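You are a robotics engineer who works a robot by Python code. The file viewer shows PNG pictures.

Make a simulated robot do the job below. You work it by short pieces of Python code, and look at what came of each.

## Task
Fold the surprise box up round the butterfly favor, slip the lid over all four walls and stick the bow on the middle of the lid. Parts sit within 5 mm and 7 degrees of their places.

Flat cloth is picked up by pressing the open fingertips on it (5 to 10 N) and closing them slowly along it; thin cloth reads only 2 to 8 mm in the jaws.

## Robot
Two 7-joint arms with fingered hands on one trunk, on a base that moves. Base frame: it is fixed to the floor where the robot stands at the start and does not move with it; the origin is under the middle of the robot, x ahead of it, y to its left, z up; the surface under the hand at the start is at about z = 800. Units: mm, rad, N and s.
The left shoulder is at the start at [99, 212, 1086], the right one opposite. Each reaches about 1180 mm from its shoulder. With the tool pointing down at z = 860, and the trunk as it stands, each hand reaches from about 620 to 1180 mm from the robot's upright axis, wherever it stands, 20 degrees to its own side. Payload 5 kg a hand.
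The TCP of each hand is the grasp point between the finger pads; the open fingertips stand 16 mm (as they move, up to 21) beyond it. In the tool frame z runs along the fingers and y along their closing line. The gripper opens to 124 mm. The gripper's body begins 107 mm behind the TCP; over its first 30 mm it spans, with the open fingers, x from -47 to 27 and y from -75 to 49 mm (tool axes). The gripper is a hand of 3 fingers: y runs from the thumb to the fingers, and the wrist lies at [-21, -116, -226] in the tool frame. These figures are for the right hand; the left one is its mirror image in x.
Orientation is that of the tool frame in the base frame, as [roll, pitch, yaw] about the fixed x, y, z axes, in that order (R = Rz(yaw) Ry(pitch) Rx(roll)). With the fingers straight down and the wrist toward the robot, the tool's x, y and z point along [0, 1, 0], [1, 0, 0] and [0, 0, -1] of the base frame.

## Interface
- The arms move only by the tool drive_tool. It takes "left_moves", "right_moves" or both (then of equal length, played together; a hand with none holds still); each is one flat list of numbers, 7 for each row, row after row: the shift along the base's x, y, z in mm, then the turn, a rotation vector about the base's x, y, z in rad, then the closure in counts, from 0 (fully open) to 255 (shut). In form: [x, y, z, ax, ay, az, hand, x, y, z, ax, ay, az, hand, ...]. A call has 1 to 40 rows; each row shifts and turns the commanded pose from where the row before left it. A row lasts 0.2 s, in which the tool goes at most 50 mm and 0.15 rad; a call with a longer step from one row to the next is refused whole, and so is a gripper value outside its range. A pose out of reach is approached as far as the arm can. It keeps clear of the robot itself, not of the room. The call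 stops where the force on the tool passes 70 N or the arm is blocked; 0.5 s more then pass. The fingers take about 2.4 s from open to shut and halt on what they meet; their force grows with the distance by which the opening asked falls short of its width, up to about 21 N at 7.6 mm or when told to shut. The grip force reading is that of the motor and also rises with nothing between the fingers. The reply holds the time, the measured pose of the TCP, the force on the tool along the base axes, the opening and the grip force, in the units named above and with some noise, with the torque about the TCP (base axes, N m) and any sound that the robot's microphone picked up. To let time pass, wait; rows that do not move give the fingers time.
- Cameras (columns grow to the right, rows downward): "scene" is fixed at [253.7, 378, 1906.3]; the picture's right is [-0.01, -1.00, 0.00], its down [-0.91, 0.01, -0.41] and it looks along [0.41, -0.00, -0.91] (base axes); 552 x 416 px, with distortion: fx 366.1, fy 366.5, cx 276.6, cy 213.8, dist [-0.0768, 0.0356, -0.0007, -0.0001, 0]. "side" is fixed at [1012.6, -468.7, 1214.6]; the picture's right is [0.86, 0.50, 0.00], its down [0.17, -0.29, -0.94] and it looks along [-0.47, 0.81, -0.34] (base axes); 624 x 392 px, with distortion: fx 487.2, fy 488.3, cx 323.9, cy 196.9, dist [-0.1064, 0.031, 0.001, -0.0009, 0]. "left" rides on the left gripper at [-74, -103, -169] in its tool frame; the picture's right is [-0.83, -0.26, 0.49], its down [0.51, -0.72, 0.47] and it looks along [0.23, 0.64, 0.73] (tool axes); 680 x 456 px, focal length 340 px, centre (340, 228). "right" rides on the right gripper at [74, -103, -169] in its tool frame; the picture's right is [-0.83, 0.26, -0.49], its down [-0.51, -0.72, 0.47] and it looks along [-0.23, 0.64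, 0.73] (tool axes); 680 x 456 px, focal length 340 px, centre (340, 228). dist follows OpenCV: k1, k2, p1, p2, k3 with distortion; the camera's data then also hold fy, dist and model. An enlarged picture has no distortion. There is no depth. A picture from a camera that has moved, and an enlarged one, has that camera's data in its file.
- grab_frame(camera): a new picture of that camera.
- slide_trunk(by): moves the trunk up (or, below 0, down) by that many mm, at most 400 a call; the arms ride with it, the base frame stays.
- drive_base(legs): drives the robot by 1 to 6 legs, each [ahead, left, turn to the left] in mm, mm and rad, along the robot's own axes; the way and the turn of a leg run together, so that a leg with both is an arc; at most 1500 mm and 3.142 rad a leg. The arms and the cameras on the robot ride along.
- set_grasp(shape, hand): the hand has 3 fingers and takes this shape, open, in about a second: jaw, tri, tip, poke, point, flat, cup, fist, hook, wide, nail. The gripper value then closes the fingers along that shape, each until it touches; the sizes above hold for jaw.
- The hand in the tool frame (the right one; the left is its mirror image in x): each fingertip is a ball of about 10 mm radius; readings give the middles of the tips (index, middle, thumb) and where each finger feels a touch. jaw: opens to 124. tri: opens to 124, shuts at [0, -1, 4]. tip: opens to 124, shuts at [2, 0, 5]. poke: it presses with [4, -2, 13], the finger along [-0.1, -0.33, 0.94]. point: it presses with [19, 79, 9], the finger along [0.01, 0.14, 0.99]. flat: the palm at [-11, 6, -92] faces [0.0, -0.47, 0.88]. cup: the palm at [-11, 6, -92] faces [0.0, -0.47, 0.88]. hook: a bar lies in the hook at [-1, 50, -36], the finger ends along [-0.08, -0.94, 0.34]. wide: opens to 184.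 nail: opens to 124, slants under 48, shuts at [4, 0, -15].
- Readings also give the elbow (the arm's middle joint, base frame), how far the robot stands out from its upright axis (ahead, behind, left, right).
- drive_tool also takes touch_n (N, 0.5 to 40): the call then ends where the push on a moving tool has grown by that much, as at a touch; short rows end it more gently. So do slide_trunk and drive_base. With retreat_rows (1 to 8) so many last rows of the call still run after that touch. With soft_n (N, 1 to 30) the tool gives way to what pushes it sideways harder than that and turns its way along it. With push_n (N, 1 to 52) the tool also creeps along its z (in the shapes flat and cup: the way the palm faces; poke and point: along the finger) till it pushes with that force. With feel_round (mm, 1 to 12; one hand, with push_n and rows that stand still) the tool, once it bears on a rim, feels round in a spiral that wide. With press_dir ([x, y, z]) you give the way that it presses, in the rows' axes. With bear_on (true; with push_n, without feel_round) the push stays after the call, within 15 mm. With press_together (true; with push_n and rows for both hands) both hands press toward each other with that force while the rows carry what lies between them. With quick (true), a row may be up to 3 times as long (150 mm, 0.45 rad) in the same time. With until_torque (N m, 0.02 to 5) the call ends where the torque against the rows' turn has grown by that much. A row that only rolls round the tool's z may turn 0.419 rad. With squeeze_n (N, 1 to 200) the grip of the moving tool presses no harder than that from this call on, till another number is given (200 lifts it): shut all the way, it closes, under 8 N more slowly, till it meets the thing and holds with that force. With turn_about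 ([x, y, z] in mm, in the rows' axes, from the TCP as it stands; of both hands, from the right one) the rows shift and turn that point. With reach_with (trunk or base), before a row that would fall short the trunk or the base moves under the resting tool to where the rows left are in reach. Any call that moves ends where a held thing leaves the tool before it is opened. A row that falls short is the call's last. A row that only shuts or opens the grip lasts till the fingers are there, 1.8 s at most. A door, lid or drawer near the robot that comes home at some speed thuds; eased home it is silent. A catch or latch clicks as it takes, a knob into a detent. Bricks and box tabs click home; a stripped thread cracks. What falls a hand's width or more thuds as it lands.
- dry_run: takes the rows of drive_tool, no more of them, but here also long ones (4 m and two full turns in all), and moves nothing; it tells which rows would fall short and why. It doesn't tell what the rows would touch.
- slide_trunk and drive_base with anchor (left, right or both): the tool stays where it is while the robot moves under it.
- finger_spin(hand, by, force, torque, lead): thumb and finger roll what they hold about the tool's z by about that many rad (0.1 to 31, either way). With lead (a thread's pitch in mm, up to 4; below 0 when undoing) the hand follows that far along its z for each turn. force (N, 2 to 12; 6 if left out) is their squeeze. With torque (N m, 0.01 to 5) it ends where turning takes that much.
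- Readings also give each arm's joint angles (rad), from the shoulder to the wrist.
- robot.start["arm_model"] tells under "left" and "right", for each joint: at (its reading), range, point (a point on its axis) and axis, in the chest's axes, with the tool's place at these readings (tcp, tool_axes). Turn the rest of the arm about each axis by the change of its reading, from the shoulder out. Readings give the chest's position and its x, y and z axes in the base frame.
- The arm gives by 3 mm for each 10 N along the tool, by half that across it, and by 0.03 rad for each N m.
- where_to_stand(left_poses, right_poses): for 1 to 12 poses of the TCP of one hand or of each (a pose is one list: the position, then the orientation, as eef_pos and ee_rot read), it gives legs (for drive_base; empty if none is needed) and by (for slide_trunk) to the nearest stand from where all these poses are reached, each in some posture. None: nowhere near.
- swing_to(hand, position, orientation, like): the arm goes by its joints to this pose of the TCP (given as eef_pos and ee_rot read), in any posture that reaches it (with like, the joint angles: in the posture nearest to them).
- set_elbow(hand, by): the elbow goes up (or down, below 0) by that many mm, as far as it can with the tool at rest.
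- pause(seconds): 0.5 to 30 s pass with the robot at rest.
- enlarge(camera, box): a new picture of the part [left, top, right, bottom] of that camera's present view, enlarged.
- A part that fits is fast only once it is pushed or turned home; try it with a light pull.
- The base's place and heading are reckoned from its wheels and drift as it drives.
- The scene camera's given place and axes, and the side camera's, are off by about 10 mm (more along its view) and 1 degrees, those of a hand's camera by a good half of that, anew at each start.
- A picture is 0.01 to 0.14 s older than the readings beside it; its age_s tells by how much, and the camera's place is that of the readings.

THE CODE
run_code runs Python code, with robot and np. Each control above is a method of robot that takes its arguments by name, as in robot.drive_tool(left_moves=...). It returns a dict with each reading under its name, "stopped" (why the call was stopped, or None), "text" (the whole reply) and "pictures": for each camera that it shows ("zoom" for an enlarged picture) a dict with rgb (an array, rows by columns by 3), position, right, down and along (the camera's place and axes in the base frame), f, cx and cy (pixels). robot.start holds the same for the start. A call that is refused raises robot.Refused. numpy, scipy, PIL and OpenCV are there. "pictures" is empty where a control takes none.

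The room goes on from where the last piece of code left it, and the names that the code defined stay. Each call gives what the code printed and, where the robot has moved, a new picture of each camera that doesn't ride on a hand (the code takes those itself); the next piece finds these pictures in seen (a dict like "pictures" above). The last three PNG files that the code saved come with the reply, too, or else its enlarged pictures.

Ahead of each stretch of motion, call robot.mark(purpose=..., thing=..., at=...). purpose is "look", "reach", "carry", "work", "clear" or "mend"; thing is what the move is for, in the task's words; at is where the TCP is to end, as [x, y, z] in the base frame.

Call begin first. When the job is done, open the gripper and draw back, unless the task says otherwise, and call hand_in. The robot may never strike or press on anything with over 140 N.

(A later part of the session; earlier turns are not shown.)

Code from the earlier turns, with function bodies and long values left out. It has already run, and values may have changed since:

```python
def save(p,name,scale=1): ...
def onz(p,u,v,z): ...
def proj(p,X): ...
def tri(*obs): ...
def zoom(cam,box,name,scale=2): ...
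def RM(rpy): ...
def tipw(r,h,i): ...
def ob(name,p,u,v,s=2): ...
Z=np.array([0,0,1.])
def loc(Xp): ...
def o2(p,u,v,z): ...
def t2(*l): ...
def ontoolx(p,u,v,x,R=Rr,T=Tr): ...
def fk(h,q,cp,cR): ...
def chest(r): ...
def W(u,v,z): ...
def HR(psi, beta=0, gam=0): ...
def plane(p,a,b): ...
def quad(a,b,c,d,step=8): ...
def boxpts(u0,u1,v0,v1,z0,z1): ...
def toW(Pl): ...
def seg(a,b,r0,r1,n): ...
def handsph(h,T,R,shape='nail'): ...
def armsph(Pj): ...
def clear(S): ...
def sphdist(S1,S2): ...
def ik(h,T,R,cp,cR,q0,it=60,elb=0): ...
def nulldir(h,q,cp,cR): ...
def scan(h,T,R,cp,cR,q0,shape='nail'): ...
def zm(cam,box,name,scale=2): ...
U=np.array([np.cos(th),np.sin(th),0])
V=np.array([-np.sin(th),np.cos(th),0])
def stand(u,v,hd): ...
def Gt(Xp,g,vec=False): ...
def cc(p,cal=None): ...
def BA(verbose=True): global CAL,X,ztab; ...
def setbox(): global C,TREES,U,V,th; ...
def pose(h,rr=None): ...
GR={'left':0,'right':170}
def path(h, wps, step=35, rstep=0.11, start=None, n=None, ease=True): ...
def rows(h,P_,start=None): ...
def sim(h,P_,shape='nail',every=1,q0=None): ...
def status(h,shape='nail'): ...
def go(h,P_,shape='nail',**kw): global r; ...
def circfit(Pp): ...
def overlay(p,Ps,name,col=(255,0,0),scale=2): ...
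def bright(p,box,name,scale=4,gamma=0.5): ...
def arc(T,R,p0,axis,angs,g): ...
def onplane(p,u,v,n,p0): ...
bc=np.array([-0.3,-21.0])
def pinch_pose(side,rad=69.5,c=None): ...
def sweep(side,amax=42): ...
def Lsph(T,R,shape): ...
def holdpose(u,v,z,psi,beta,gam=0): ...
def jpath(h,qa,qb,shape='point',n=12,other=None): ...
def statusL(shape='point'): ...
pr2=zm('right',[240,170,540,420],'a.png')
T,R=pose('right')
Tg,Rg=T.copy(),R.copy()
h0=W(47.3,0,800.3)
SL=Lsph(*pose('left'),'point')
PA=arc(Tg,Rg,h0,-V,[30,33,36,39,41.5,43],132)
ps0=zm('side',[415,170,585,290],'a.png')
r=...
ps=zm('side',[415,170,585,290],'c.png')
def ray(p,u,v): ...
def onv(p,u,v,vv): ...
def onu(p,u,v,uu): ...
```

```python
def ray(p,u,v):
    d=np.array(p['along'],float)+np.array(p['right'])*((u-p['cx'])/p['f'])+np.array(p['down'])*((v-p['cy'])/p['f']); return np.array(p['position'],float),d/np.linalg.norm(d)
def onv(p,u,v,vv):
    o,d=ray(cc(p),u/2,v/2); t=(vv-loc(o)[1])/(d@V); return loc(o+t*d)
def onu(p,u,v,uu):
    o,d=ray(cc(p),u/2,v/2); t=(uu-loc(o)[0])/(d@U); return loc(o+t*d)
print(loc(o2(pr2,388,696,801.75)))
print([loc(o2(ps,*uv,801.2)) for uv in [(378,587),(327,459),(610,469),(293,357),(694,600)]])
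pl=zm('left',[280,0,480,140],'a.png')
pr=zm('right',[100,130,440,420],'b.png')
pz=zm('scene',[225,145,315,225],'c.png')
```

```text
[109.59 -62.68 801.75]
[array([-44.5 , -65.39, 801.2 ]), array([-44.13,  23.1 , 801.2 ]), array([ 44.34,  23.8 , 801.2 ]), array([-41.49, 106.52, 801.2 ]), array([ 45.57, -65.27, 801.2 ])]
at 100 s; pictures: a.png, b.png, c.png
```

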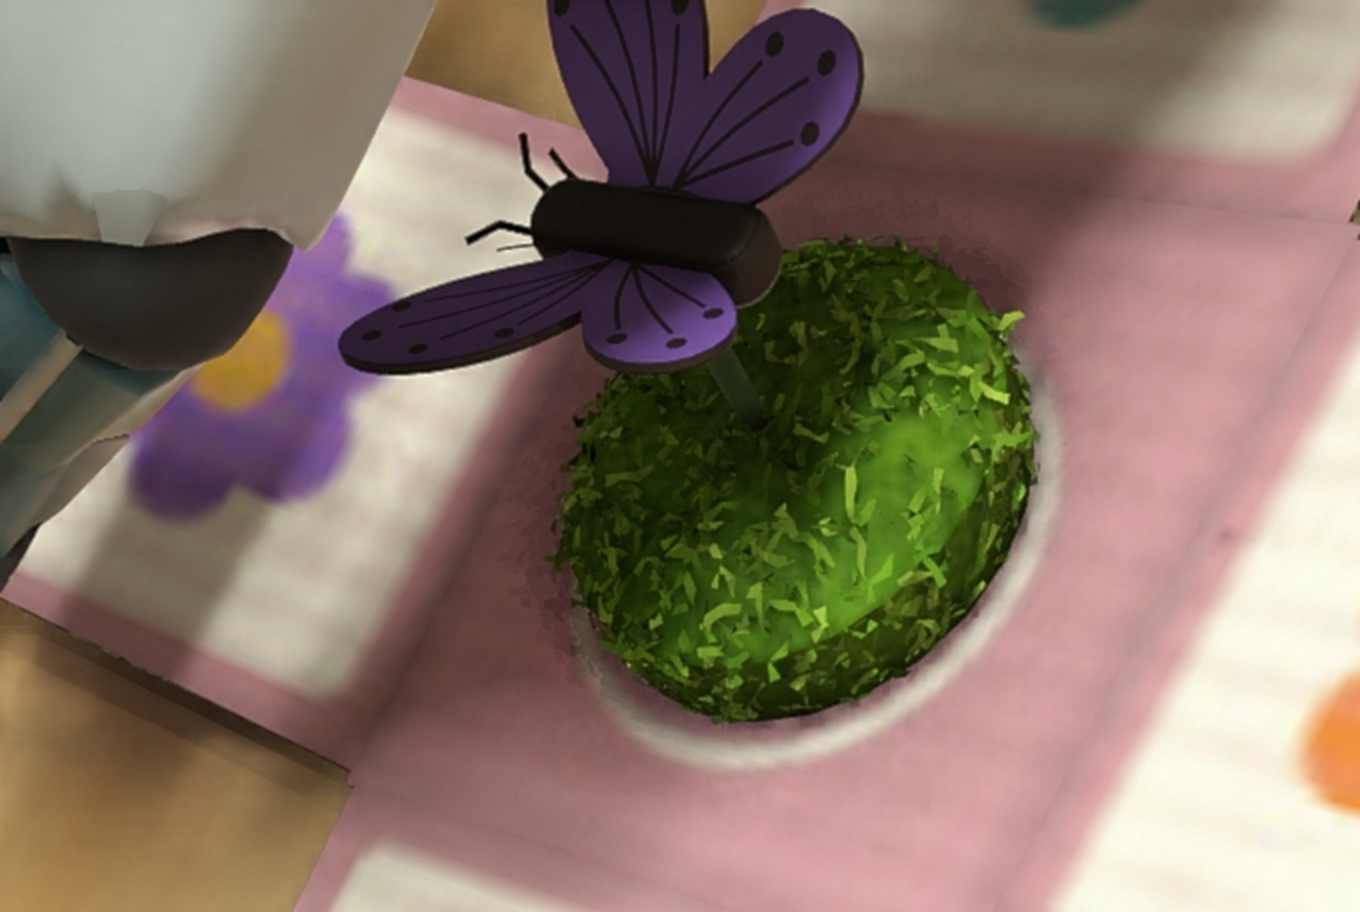

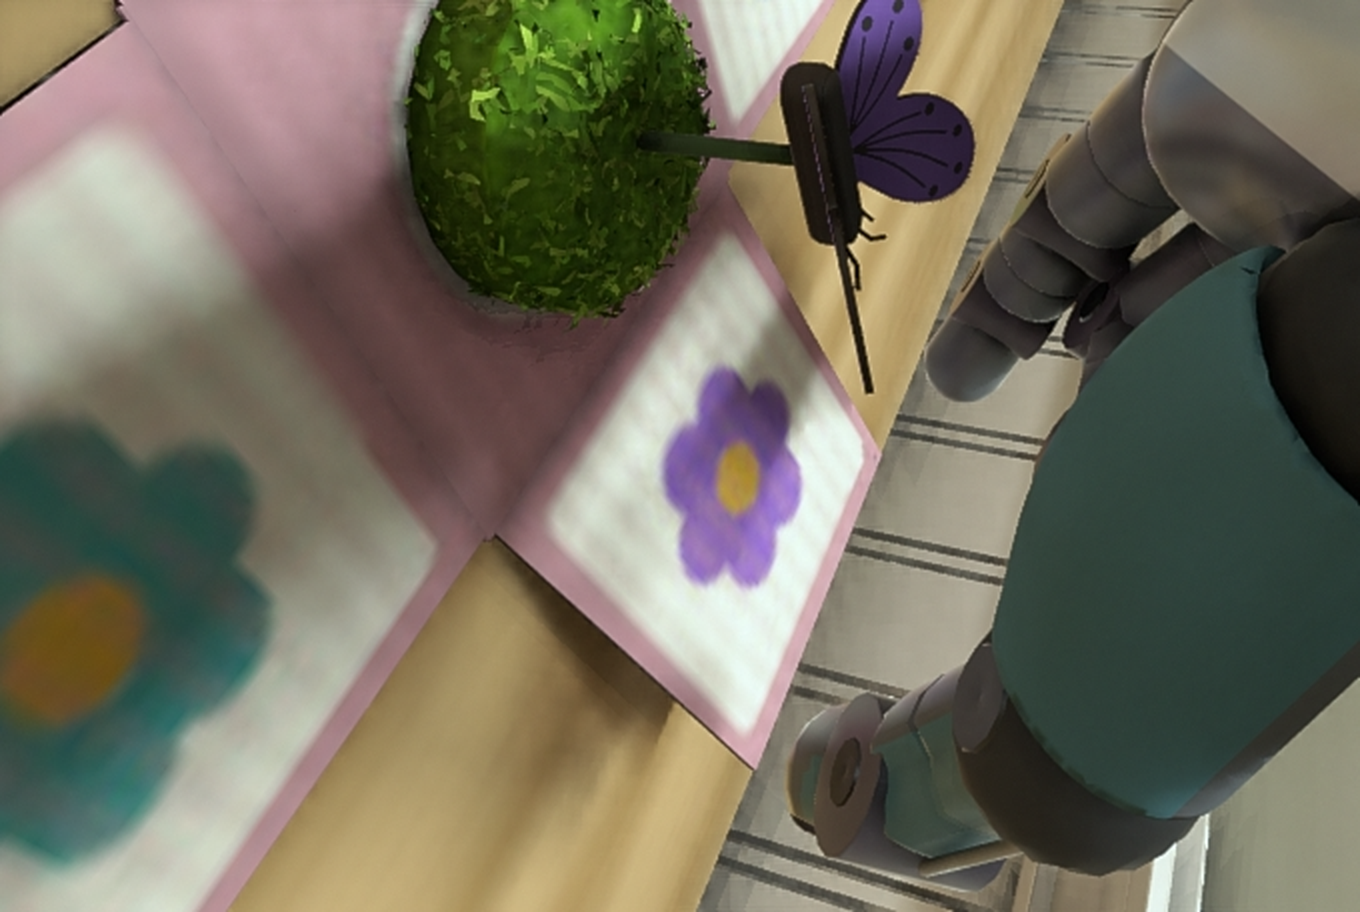

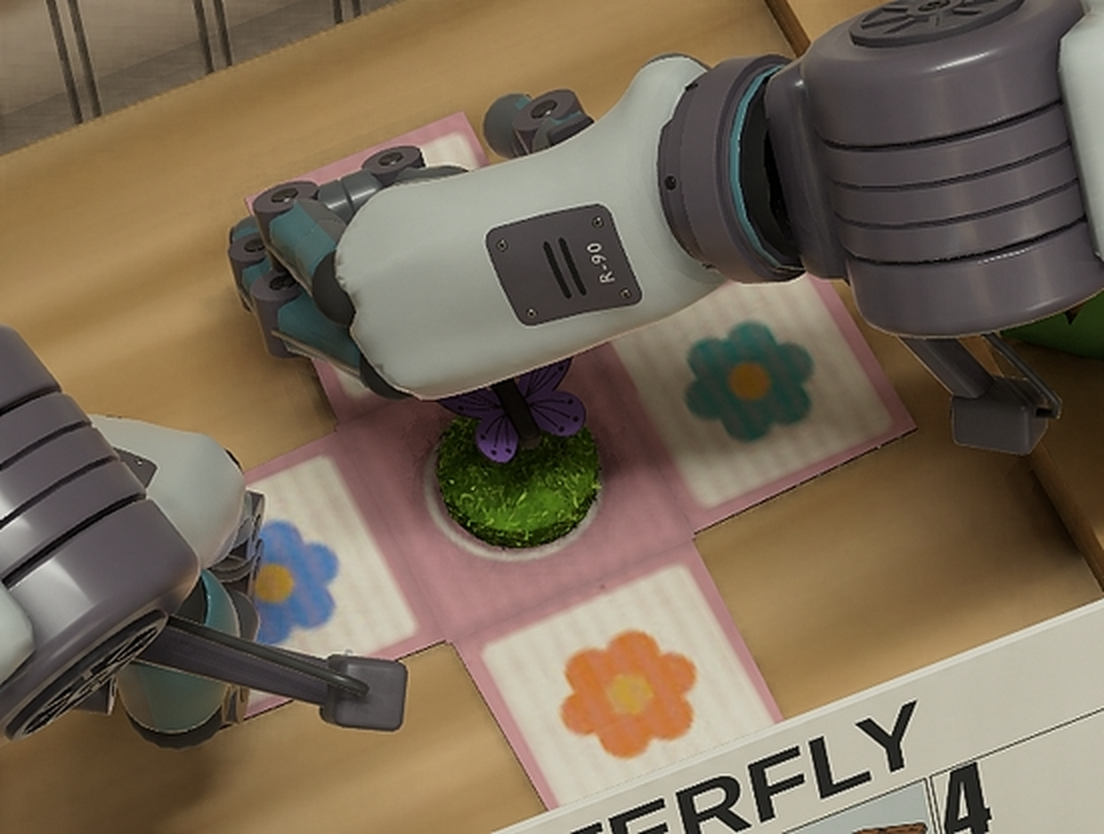

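```python
pb_s=zm('side',[465,213,505,243],'a.png')
pb_r=zm('right',[265,120,365,260],'b.png')
pb_l=zm('left',[320,0,420,67],'c.png')
```

```text
at 100 s; pictures: a.png, b.png, c.png
```

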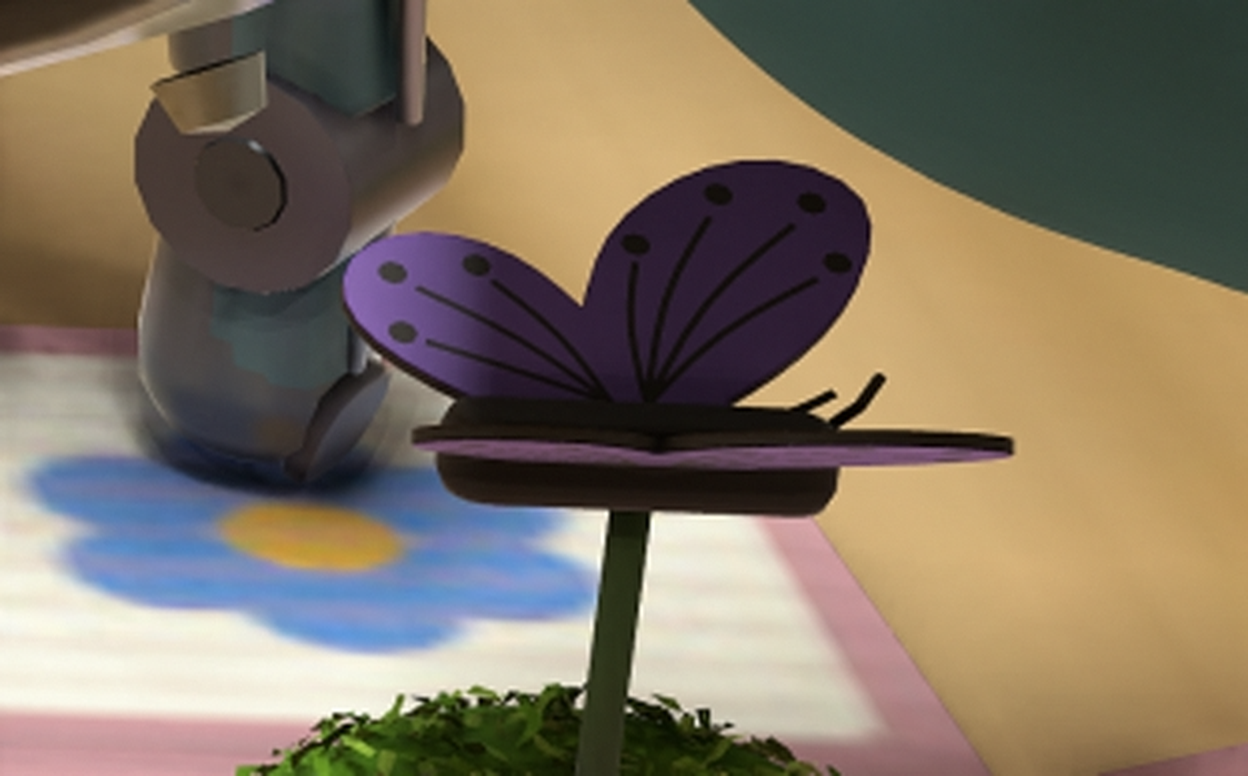

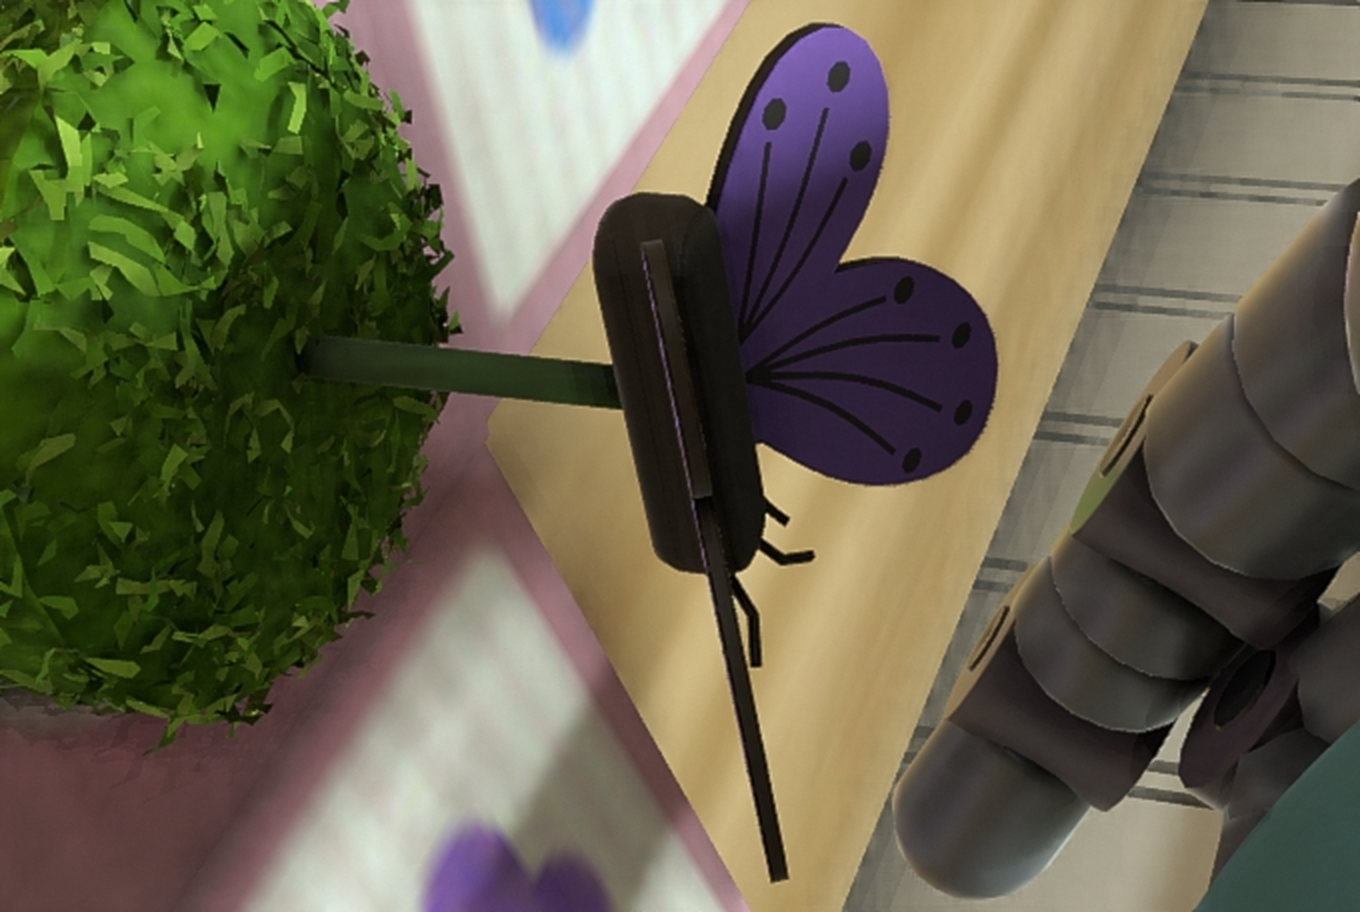

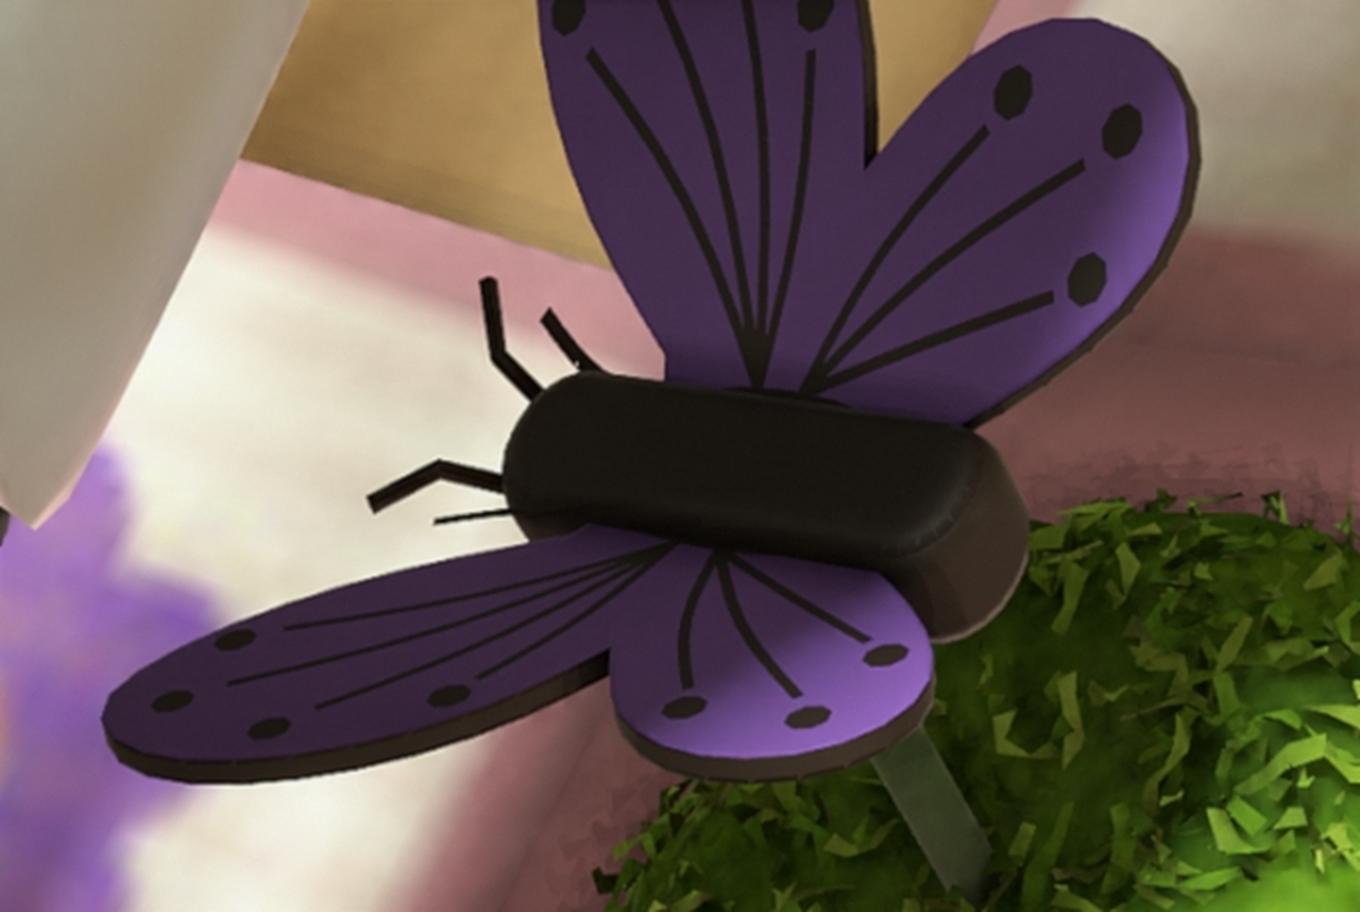

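```python
S_=[(838,262),(812,203),(719,194),(636,244),(477,265),(393,272),(402,331)]
R_=[(912,460),(963,412),(962,335),(904,290),(861,156),(839,76),(774,113)]
L_=[(235,640),(172,701),(269,728),(449,695),(684,707),(808,717),(885,655)]
pts=[]
for s_,r_,l_ in zip(S_,R_,L_):
    a=t2((pb_s,*s_),(pb_r,*r_),(pb_l,*l_)); pts.append(a[0]); print(loc(a[0]),a[1])
pts=np.array(pts); c_=pts.mean(0); n_=np.linalg.svd(pts-c_)[2][2]; print('normal',n_@U,n_@V,n_[2])
def onpl(p,u,v):
    o,d=ray(cc(p),u/2,v/2); return loc(o+d*((c_-o)@n_)/(d@n_))
out=np.array([onpl(pb_s,*uv) for uv in [(740,402),(800,362),(850,305),(871,240),(860,195),(825,170),(760,160),(700,170),(640,205),(600,250),(583,305),(530,260),(450,233),(390,236),(352,260),(343,290),(360,335),(400,370),(455,398)]]); print(out.round(1))
print('stem top',loc(t2((pb_s,629,512),(pb_r,617,386))[0]),'stem foot',loc(t2((pb_r,303,355),(pb_l,972,893))[0]))
print('near wing tip',onv(pb_s,1014,446,-43), onv(pb_s,412,436,-36),'antenna',loc(t2((pb_s,882,376),(pb_r,757,665),(pb_l,488,279))[0]))
```

```text
[ 17.55  -6.96 858.42] [1.6 0.  1.6]
[ 16.55  -1.91 861.08] [1.6 0.1 1.6]
[  9.79  -1.46 861.35] [1.6 0.1 1.5]
[  2.96  -6.07 858.9 ] [1.5 0.1 1.5]
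[ -9.02  -8.34 857.67] [1.5 0.2 1.5]
[-15.32  -9.24 857.18] [1.5 0.2 1.5]
[-15.39 -14.26 854.5 ] [1.5 0.1 1.5]
normal 0.00035308055700415165 0.4702358465192383 -0.8825407208636074
[[  6.9 -20.3 851.3]
 [ 11.9 -16.8 853.2]
 [ 16.4 -11.8 855.8]
 [ 18.9  -6.2 858.8]
 [ 18.8  -2.4 860.8]
 [ 16.6  -0.4 861.9]
 [ 11.9   0.3 862.3]
 [  7.4  -0.7 861.7]
 [  2.4  -3.9 860. ]
 [ -1.1  -7.9 857.9]
 [ -3.1 -12.6 855.4]
 [ -6.4  -9.  857.3]
 [-11.9  -6.9 858.4]
 [-16.4  -7.3 858.2]
 [-19.5  -9.5 857. ]
 [-20.5 -12.1 855.7]
 [-19.8 -15.8 853.7]
 [-17.4 -18.7 852.2]
 [-13.7 -20.9 851. ]]
stem top [ -1.32 -25.32 844.84] stem foot [  1.15 -22.98 820.44]
near wing tip [ 20.05 -43.   858.19] [-20.35 -36.   854.27] antenna [ 16.52 -29.03 856.02]
at 100 s; pictures: none, as the robot has not moved
```

```python
def wallpt(side,ang,rad,off=0,c=None):
    # side: unit (du,dv) outward; point at radius rad on the wall, off toward the outer face
    c=bc if c is None else c; a=np.radians(ang); s=np.array(side,float)
    d=44.7+rad*np.cos(a)+off*np.sin(a); return W(c[0]+s[0]*d,c[1]+s[1]*d,800.6+rad*np.sin(a)-off*np.cos(a))
bc=np.array([0.4,-20.9])
Rq=HR(90,0,9); tmid=np.array([0,0,4.0])
Tq=wallpt((1,0),16.7,70)-Rq@tmid+U*0.8+V*0.5
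GR['right']=62
P1=path('right',[(Tq+Z*16-U*5,HR(91,0.5,22),62),(Tq,Rq,62)])
q_=sim('right',P1,'nail',every=2)
P2=[(wallpt((1,0),a,70)-Rq@tmid,Rq,90) for a in np.arange(20,115,10)]
sim('right',P2,'nail',every=3,q0=q_)
SL=Lsph(*pose('left'),'point'); print([round(sphdist(SL,handsph('right',a,b,'jaw'))) for a,b,g in P2])
robot.mark(purpose='reach',thing='surprise box wall',at=[float(x) for x in Tq])
go('right',P1,'nail')
ps=zm('side',[470,190,590,280],'c.png'); pl=zm('left',[200,0,400,140],'a.png')
print(loc(tipw(r,'right',0)),loc(tipw(r,'right',2)), loc(wallpt((1,0),16.7,70)))
```

```text
0 [ 94. -20. 853.] True elb [-235. -517. 1163.] rack 72.0 hand rack 39.0 [ 1.2   0.74 -1.55  1.72  0.32 -0.46 -0.17]
2 [100. -20. 850.] True elb [-200. -499. 1218.] rack 114.0 hand rack 61.0 [ 1.39  0.71 -1.74  1.64  0.71 -0.4  -0.25]
4 [106. -20. 842.] True elb [-161. -458. 1290.] rack 104.0 hand rack 74.0 [ 1.62  0.62 -2.03  1.52  1.39 -0.28 -0.55]
6 [111. -20. 830.] True elb [-159. -442. 1267.] wall 79.0 hand wall 69.0 [ 1.56  0.58 -1.93  1.37  1.91 -0.45 -0.97]
7 [112. -20. 825.] True elb [-159. -434. 1254.] wall 62.0 hand wall 52.0 [ 1.53  0.56 -1.88  1.3   1.99 -0.54 -1.04]
0 [110. -21. 828.] True elb [-159. -437. 1258.] wall 64.0 hand wall 55.0 [ 1.54  0.57 -1.89  1.31  1.98 -0.53 -1.03]
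3 [ 89. -21. 858.] True elb [-160. -453. 1286.] wall 85.0 hand wall 75.0 [ 1.61  0.61 -1.94  1.43  1.93 -0.51 -0.92]
6 [ 57. -21. 873.] True elb [-162. -468. 1311.] wall 118.0 hand rack 92.0 [ 1.67  0.64 -2.01  1.55  1.85 -0.46 -0.79]
9 [ 21. -21. 870.] True elb [-164. -475. 1327.] rack 150.0 hand rack 87.0 [ 1.72  0.65 -2.09  1.66  1.75 -0.39 -0.64]
[75, 70, 63, 55, 46, 36, 25, 15, 5, -3]
right t 102.3 TCP [112.32 -18.9  823.2 ] psi 90.1 beta -0.1 gam 8.9 open 94.7 gf 0.1 F [0.4, -0.1, 0.4] None stopped None
   elbow [-166. -437. 1236.] q [1.482, 0.572, -1.806, 1.299, 1.922, -0.576, -1.016] arm {'ply': 204.0, 'sur': 298.0, 'rack': 85.0, 'stem': 737.0, 'wall': 62.0} hand {'ply': 235.0, 'sur': 209.0, 'rack': 70.0, 'stem': 614.0, 'wall': 52.0} tips [[-0.2, 55.8, 4.8], [-12.8, -4.6, -56.9], [-0.3, -57.5, 2.9]]
   ['left_still pressing with: 5', 'left_touch: [[-25.9, 85.3, 7.6], -, -]']
[113.13  36.92 818.63] [113.21 -76.39 820.23] [112.15 -20.9  820.72]
at 102 s; pictures: scene, side, c.png, a.png
```

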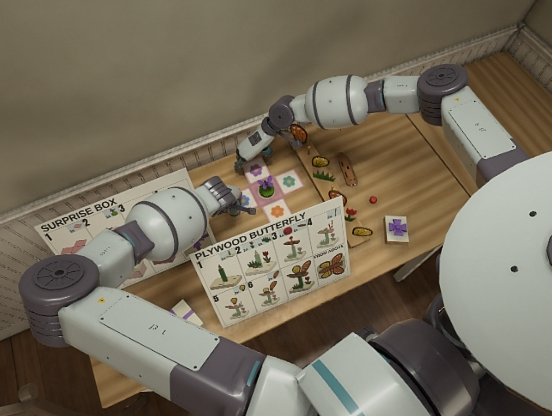

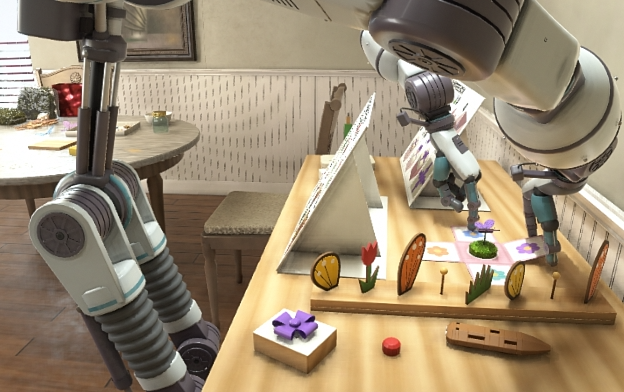

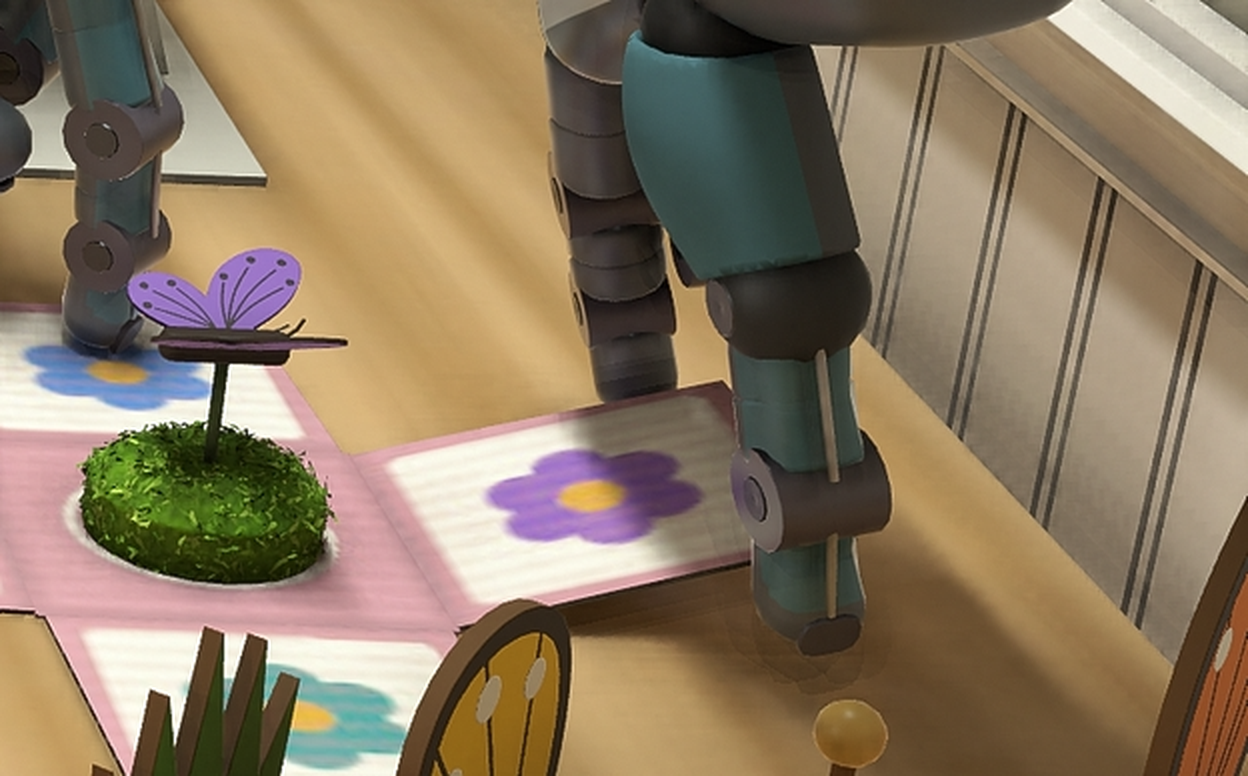

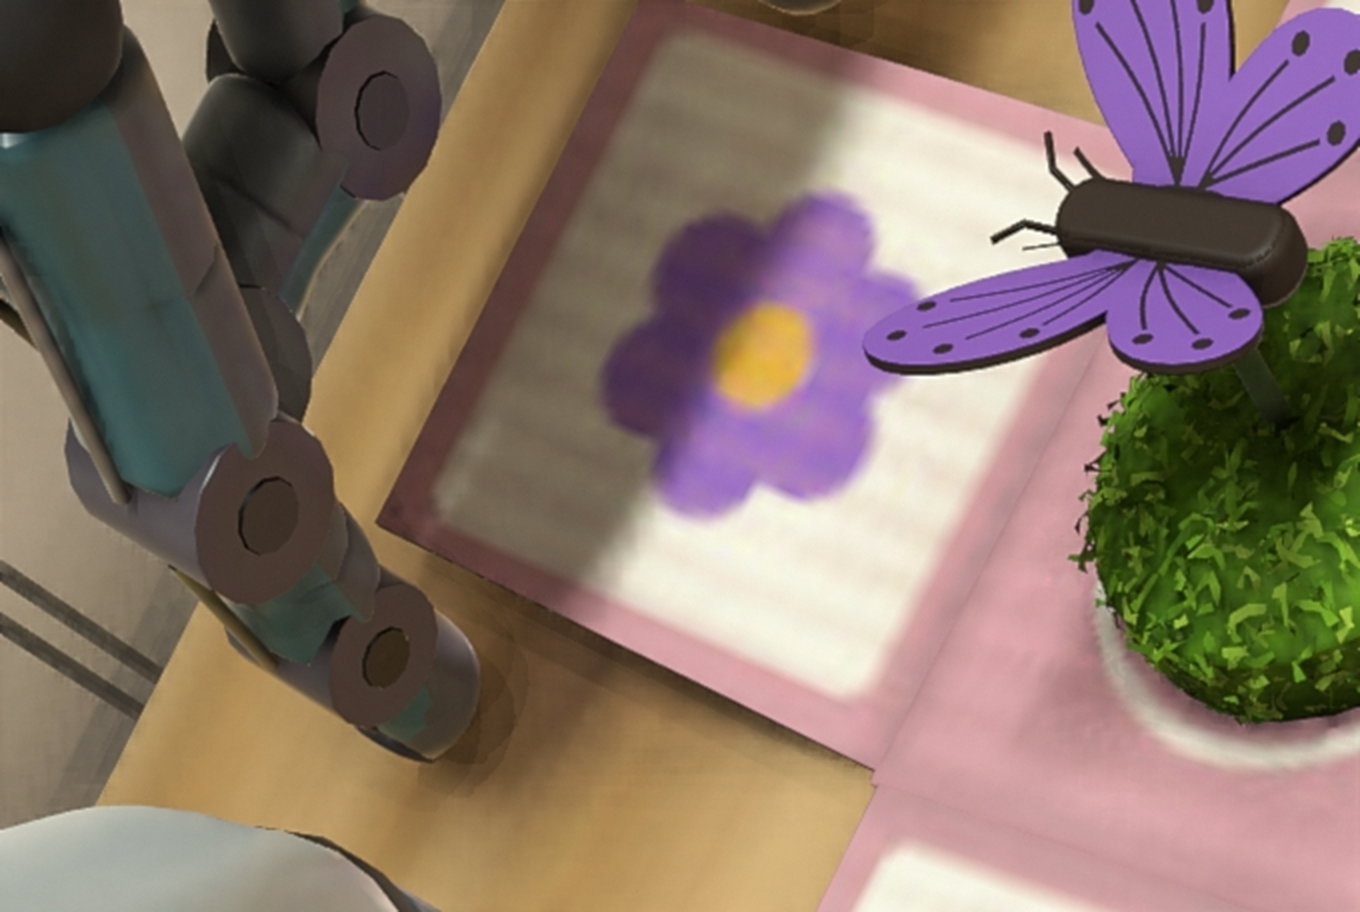

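```python
def Rsph(T,R,op=82):
    k=(op-63)/2
    S=seg((-21,-116,-226),(-21,-83,-182),58,42,3)+seg((-21,-83,-182),(-8,15,-118),40,34,5)+seg((-10,-45,-125),(2,-58,-75),26,17,3)+[((74,-103,-169),22)]+seg((10,-83,-182),(74,-103,-169),10,10,4)
    S+=seg((2,-58,-75),(0,-58-k*0.5,-22),14,14,4)+seg((0,-58-k*0.5,-22),(0,-42-k,3),13,10,3)+seg((2,38,-105),(2,64+k*0.3,-52),15,16,4)+seg((2,64+k*0.3,-52),(0,42+k,4),16,10,5)+seg((-14,35,-100),(-14,38,-36),15,16,4)+[((-14,3,-45),14)]
    return [(T+R@np.array(p),r_) for p,r_ in S]
TL,RL=pose('left'); SL=Lsph(TL,RL,'point')+seg(TL+RL@np.array([0,-50,-75.]),TL+RL@np.array([-23,37,-31.]),15,12,4)
for gam in (9,0,-10,-20):
    R_=HR(90,0,gam); print(gam,[round(sphdist(SL,Rsph(wallpt((1,0),a,70)-R_@tmid,R_))) for a in (60,80,100,112)],[min(clear(Rsph(wallpt((1,0),a,70)-R_@tmid,R_)).values()) for a in (60,80,100,112)])
R_=HR(90,0,9); S1=Rsph(wallpt((1,0),112,70)-R_@tmid,R_)
dd=[(np.linalg.norm(a[0]-b[0])-a[1]-b[1],loc(a[0]).round(),a[1],loc(b[0]).round(),b[1]) for a in SL for b in S1]; dd.sort(key=lambda x:x[0]); print(dd[:3])
```

```text
9 [53, 33, 15, 8] [84.0, 88.0, 83.0, 82.0]
0 [60, 40, 21, 12] [49.0, 72.0, 83.0, 82.0]
-10 [69, 49, 28, 18] [10.0, 32.0, 56.0, 71.0]
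-20 [75, 56, 36, 25] [-28.0, -6.0, 19.0, 33.0]
[(np.float64(8.098919406737316), array([ -5.,  83., 922.]), np.float64(15.0), array([  8.,  46., 921.]), np.float64(16.0)), (np.float64(8.098919406737316), array([ -5.,  83., 922.]), np.float64(15.0), array([  8.,  46., 921.]), np.float64(16.0)), (np.float64(11.849722579760517), array([ -5.,  82., 903.]), np.float64(14.333333333333334), array([  8.,  46., 921.]), np.float64(16.0))]
at 102 s; pictures: none, as the robot has not moved
```

```python
T,R=pose('right')
go('right',[(T+Z*1.5-V*1.0,R,62),(T+Z*1.5-V*1.0,R,105),(T+Z*1.5-V*1.0,R,105),(T+Z*1.5-V*1.0,R,105)],'nail',squeeze_n=5)
a_,b_=tipw(r,'right',0),tipw(r,'right',2); print(loc(a_),loc(b_))
T,R=pose('right'); tm=R.T@((a_+b_)/2-T); m_=loc((a_+b_)/2); rad=np.hypot(m_[0]-45.1,m_[2]-800.6); a0=np.degrees(np.arctan2(m_[2]-800.6,m_[0]-45.1)); print(tm,rad,a0)
def foldpath(side,a0,a1,rad,tm,Rf,g,vv,step=5.5):
    n=int(np.ceil(abs(a1-a0)/step)); out=[]
    for t in np.linspace(0,1,n+1)[1:]:
        a=a0+(a1-a0)*t; R_=Rf(a); out.append((wallpt(side,a,rad,c=vv)-R_@tm,R_,g))
    return out
Rf=lambda a: HR(90,0,np.interp(a,[55,105],[9,-8]))
cvv=np.array([bc[0],m_[1]])
ok_=r['right_gripper_force']>3 and 76<r['right_gripper_width']<86
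if ok_:
    P2=foldpath((1,0),a0,100,rad,tm,Rf,105,cvv)
    robot.mark(purpose='work',thing='surprise box wall',at=[float(x) for x in P2[-1][0]])
    go('right',P2,'nail'); print(r['left_wrist_force'])
ps=zm('side',[430,170,580,280],'c.png'); pl=zm('left',[200,0,480,190],'a.png')
```

```text
right t 104.1 TCP [111.84 -20.22 823.1 ] psi 90.0 beta -0.0 gam 9.0 open 77.1 gf 4.7 F [0.8, -0.4, 0.0] [0.6, -0.34, 0.18] stopped None
   elbow [-165. -438. 1240.] q [1.484, 0.574, -1.808, 1.302, 1.916, -0.574, -1.011] arm {'ply': 204.0, 'sur': 299.0, 'rack': 85.0, 'stem': 738.0, 'wall': 63.0} hand {'ply': 235.0, 'sur': 209.0, 'rack': 69.0, 'stem': 614.0, 'wall': 53.0} tips [[-0.5, 48.3, 5.1], [-12.2, -5.0, -66.5], [0.4, -49.9, 2.9]]
   ['left_still pressing with: 5', 'left_touch: [[-24.9, 85.2, 8.2], -, -]', 'right_touch: [[0.5, 41.0, 3.5], -, [0.4, -41.7, 2.9]]']
[113.12  28.09 818.17] [111.9  -70.11 820.14]
[-0.05 -0.8   4.  ] 69.92061904596025 15.39039475343895
right t 107.5 TCP [ 49.11 -20.74 877.4 ] psi 90.1 beta 0.3 gam -1.9 open 72.5 gf 0.0 F [0.5, 0.5, 0.3] None stopped stopped in row 15 (right hand): the held thing left the tool; the commanded pose is now the measured one
   elbow [-165. -461. 1274.] q [1.56, 0.634, -1.822, 1.445, 1.993, -0.709, -0.878] arm {'ply': 209.0, 'sur': 297.0, 'rack': 134.0, 'stem': 737.0, 'wall': 82.0} hand {'ply': 190.0, 'sur': 166.0, 'rack': 92.0, 'stem': 586.0, 'wall': 72.0} tips [[0.0, 46.1, 5.3], [-12.8, -4.5, -57.1], [0.0, -48.3, 2.3]]
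   ['left_still pressing with: 5', 'left_touch: [[-26.2, 84.4, 6.9], -, -]', 'stopped in row 15 (right hand): the held thing left the tool; the commanded pose is now the measured one']
[-0.1, 0.5, 4.8]
at 108 s; pictures: scene, side, c.png, a.png
```

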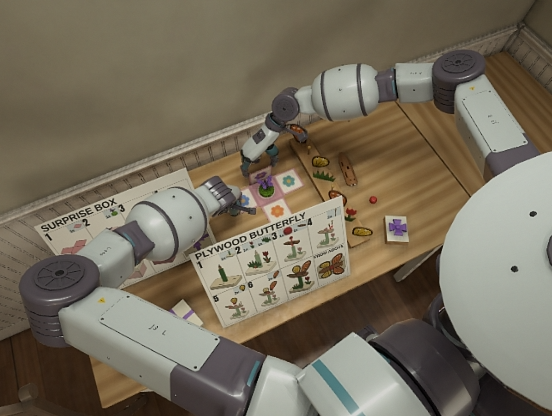

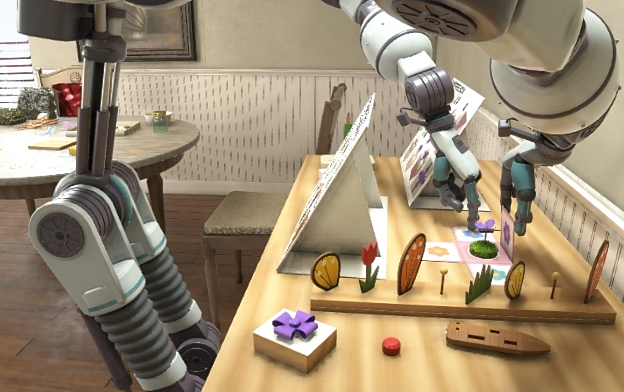

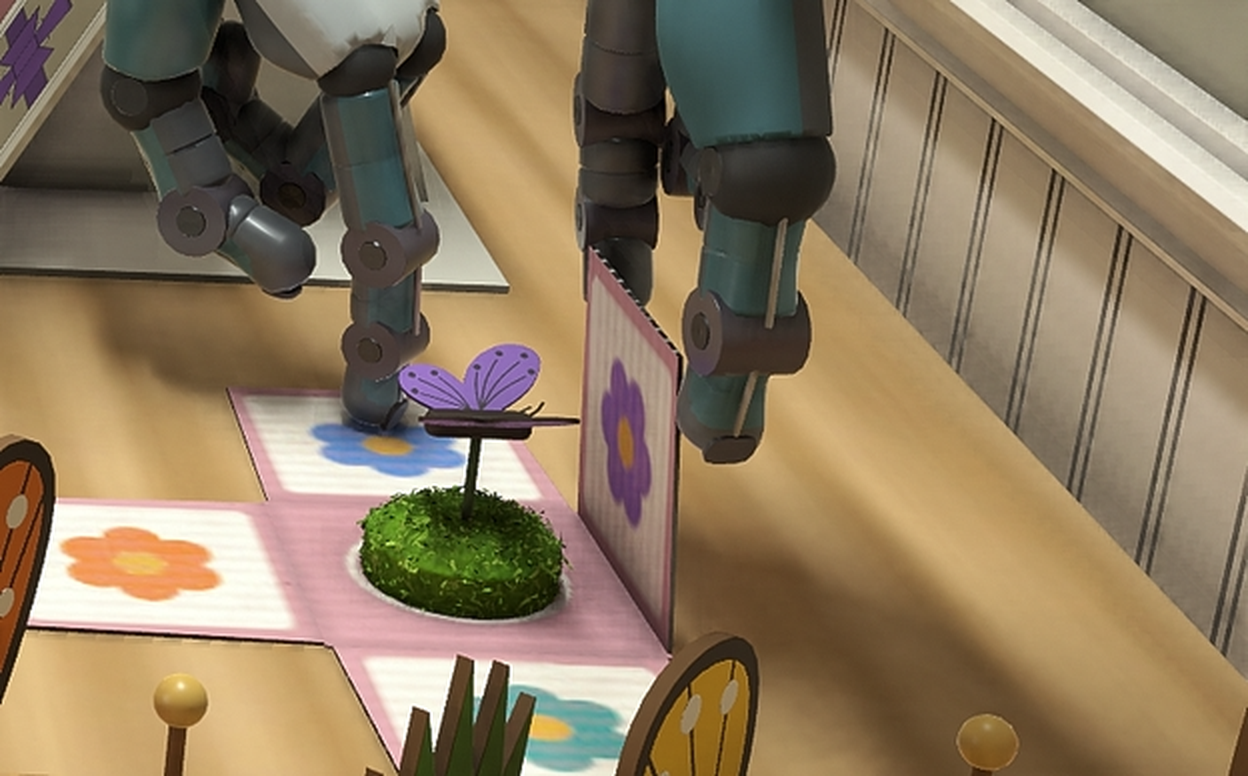

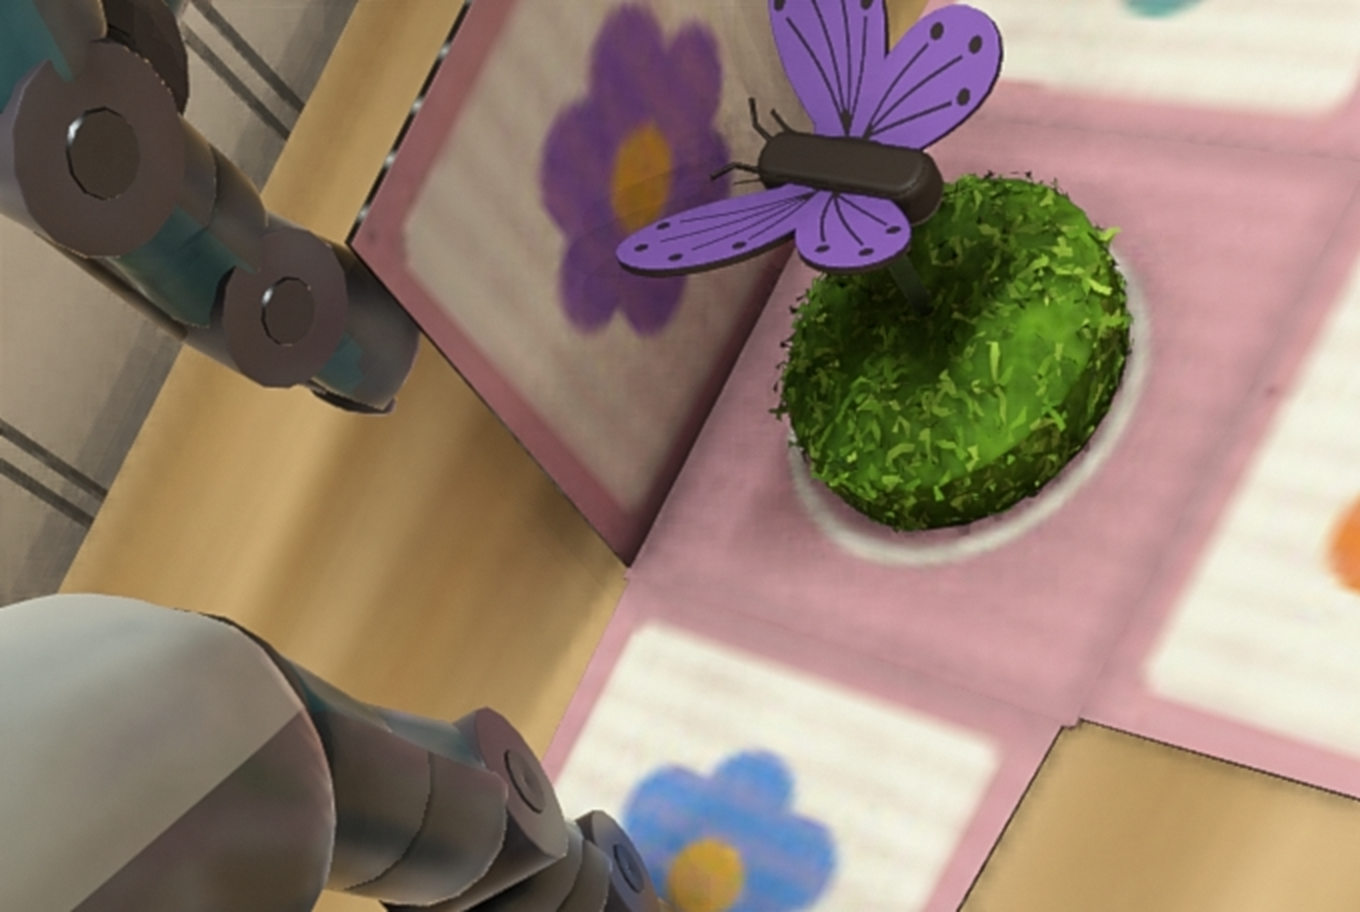

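```python
for uv,vv in [((681,355),-61.5),((591,246),19.8)]:
    a=onv(ps,*uv,vv); print(a,np.degrees(np.arctan2(a[2]-800.6,a[0]-45.1)),np.hypot(a[2]-800.6,a[0]-45.1))
print([loc(o2(ps,*uv,801.2)) for uv in [(328,644),(266,500),(579,514),(668,655)]])
print(loc(tipw(r,'right',0)),loc(tipw(r,'right',2)))
pr=zm('right',[240,170,540,420],'a.png')
pz=zm('scene',[230,140,300,200],'b.png')
print(r['text'])
```

```text
[ 38.66 -61.5  885.73] 94.32582234331653 85.36877687385163
[ 36.97  19.8  885.21] 95.49111882596209 85.00191324809336
[array([-43.38, -66.94, 801.2 ]), array([-44.24,  24.  , 801.2 ]), array([ 44.88,  22.64, 801.2 ]), array([ 45.66, -65.07, 801.2 ])]
[ 48.83  25.34 871.89] [ 49.14 -69.05 875.32]
time_s: 107.5
left_eef_pos: [748.5, 530.8, 833.7]
left_ee_rot: [-2.873, -0.097, 1.444]
left_wrist_force: [-0.1, 0.5, 4.8]
left_still pressing with: 5
left_moment: [-0.12, -0.34, 0.05]
left_gripper_width: 118.9
left_gripper_force: 0.0
left_shape: point
left_fingertips: [[-19.2, 77.8, -0.4], [13.9, -9.4, -68.3], [-23.1, 36.8, -31.3]]
left_touch: [[-26.2, 84.4, 6.9], -, -]
left_joint angles: [1.717, 0.642, -2.138, 1.799, 0.986, -0.752, 0.75]
left_elbow: [379.0, 723.9, 1326.1]
right_eef_pos: [908.6, 431.0, 877.4]
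right_ee_rot: [-3.137, -0.034, -2.717]
right_wrist_force: [0.5, 0.5, 0.3]
right_moment: [0.02, 0.0, -0.01]
right_gripper_width: 72.5
right_gripper_force: 0.0
right_shape: nail
right_fingertips: [[0.0, 46.1, 5.3], [-12.8, -4.5, -57.1], [0.0, -48.3, 2.3]]
right_joint angles: [1.56, 0.634, -1.822, 1.445, 1.993, -0.709, -0.878]
right_elbow: [894.4, -58.4, 1274.1]
right joints allow a turn about the tool's z of: [0.349, -2.443]
trunk travel left (down, up): [-546.0, 18.0]
robot x, y, heading: [290.2, 97.9, 0.586]
stands out: [777.0, 260.0, 568.0, 557.0]
chest position: [289.9, 99.2, 1366.2]
chest axes: [[0.8194, 0.5404, -0.1912], [-0.5505, 0.8348, 0.0], [0.1596, 0.1053, 0.9815]]
stopped in row 15 (right hand): the held thing left the tool; the commanded pose is now the measured one
at 108 s; pictures: a.png, b.png
```

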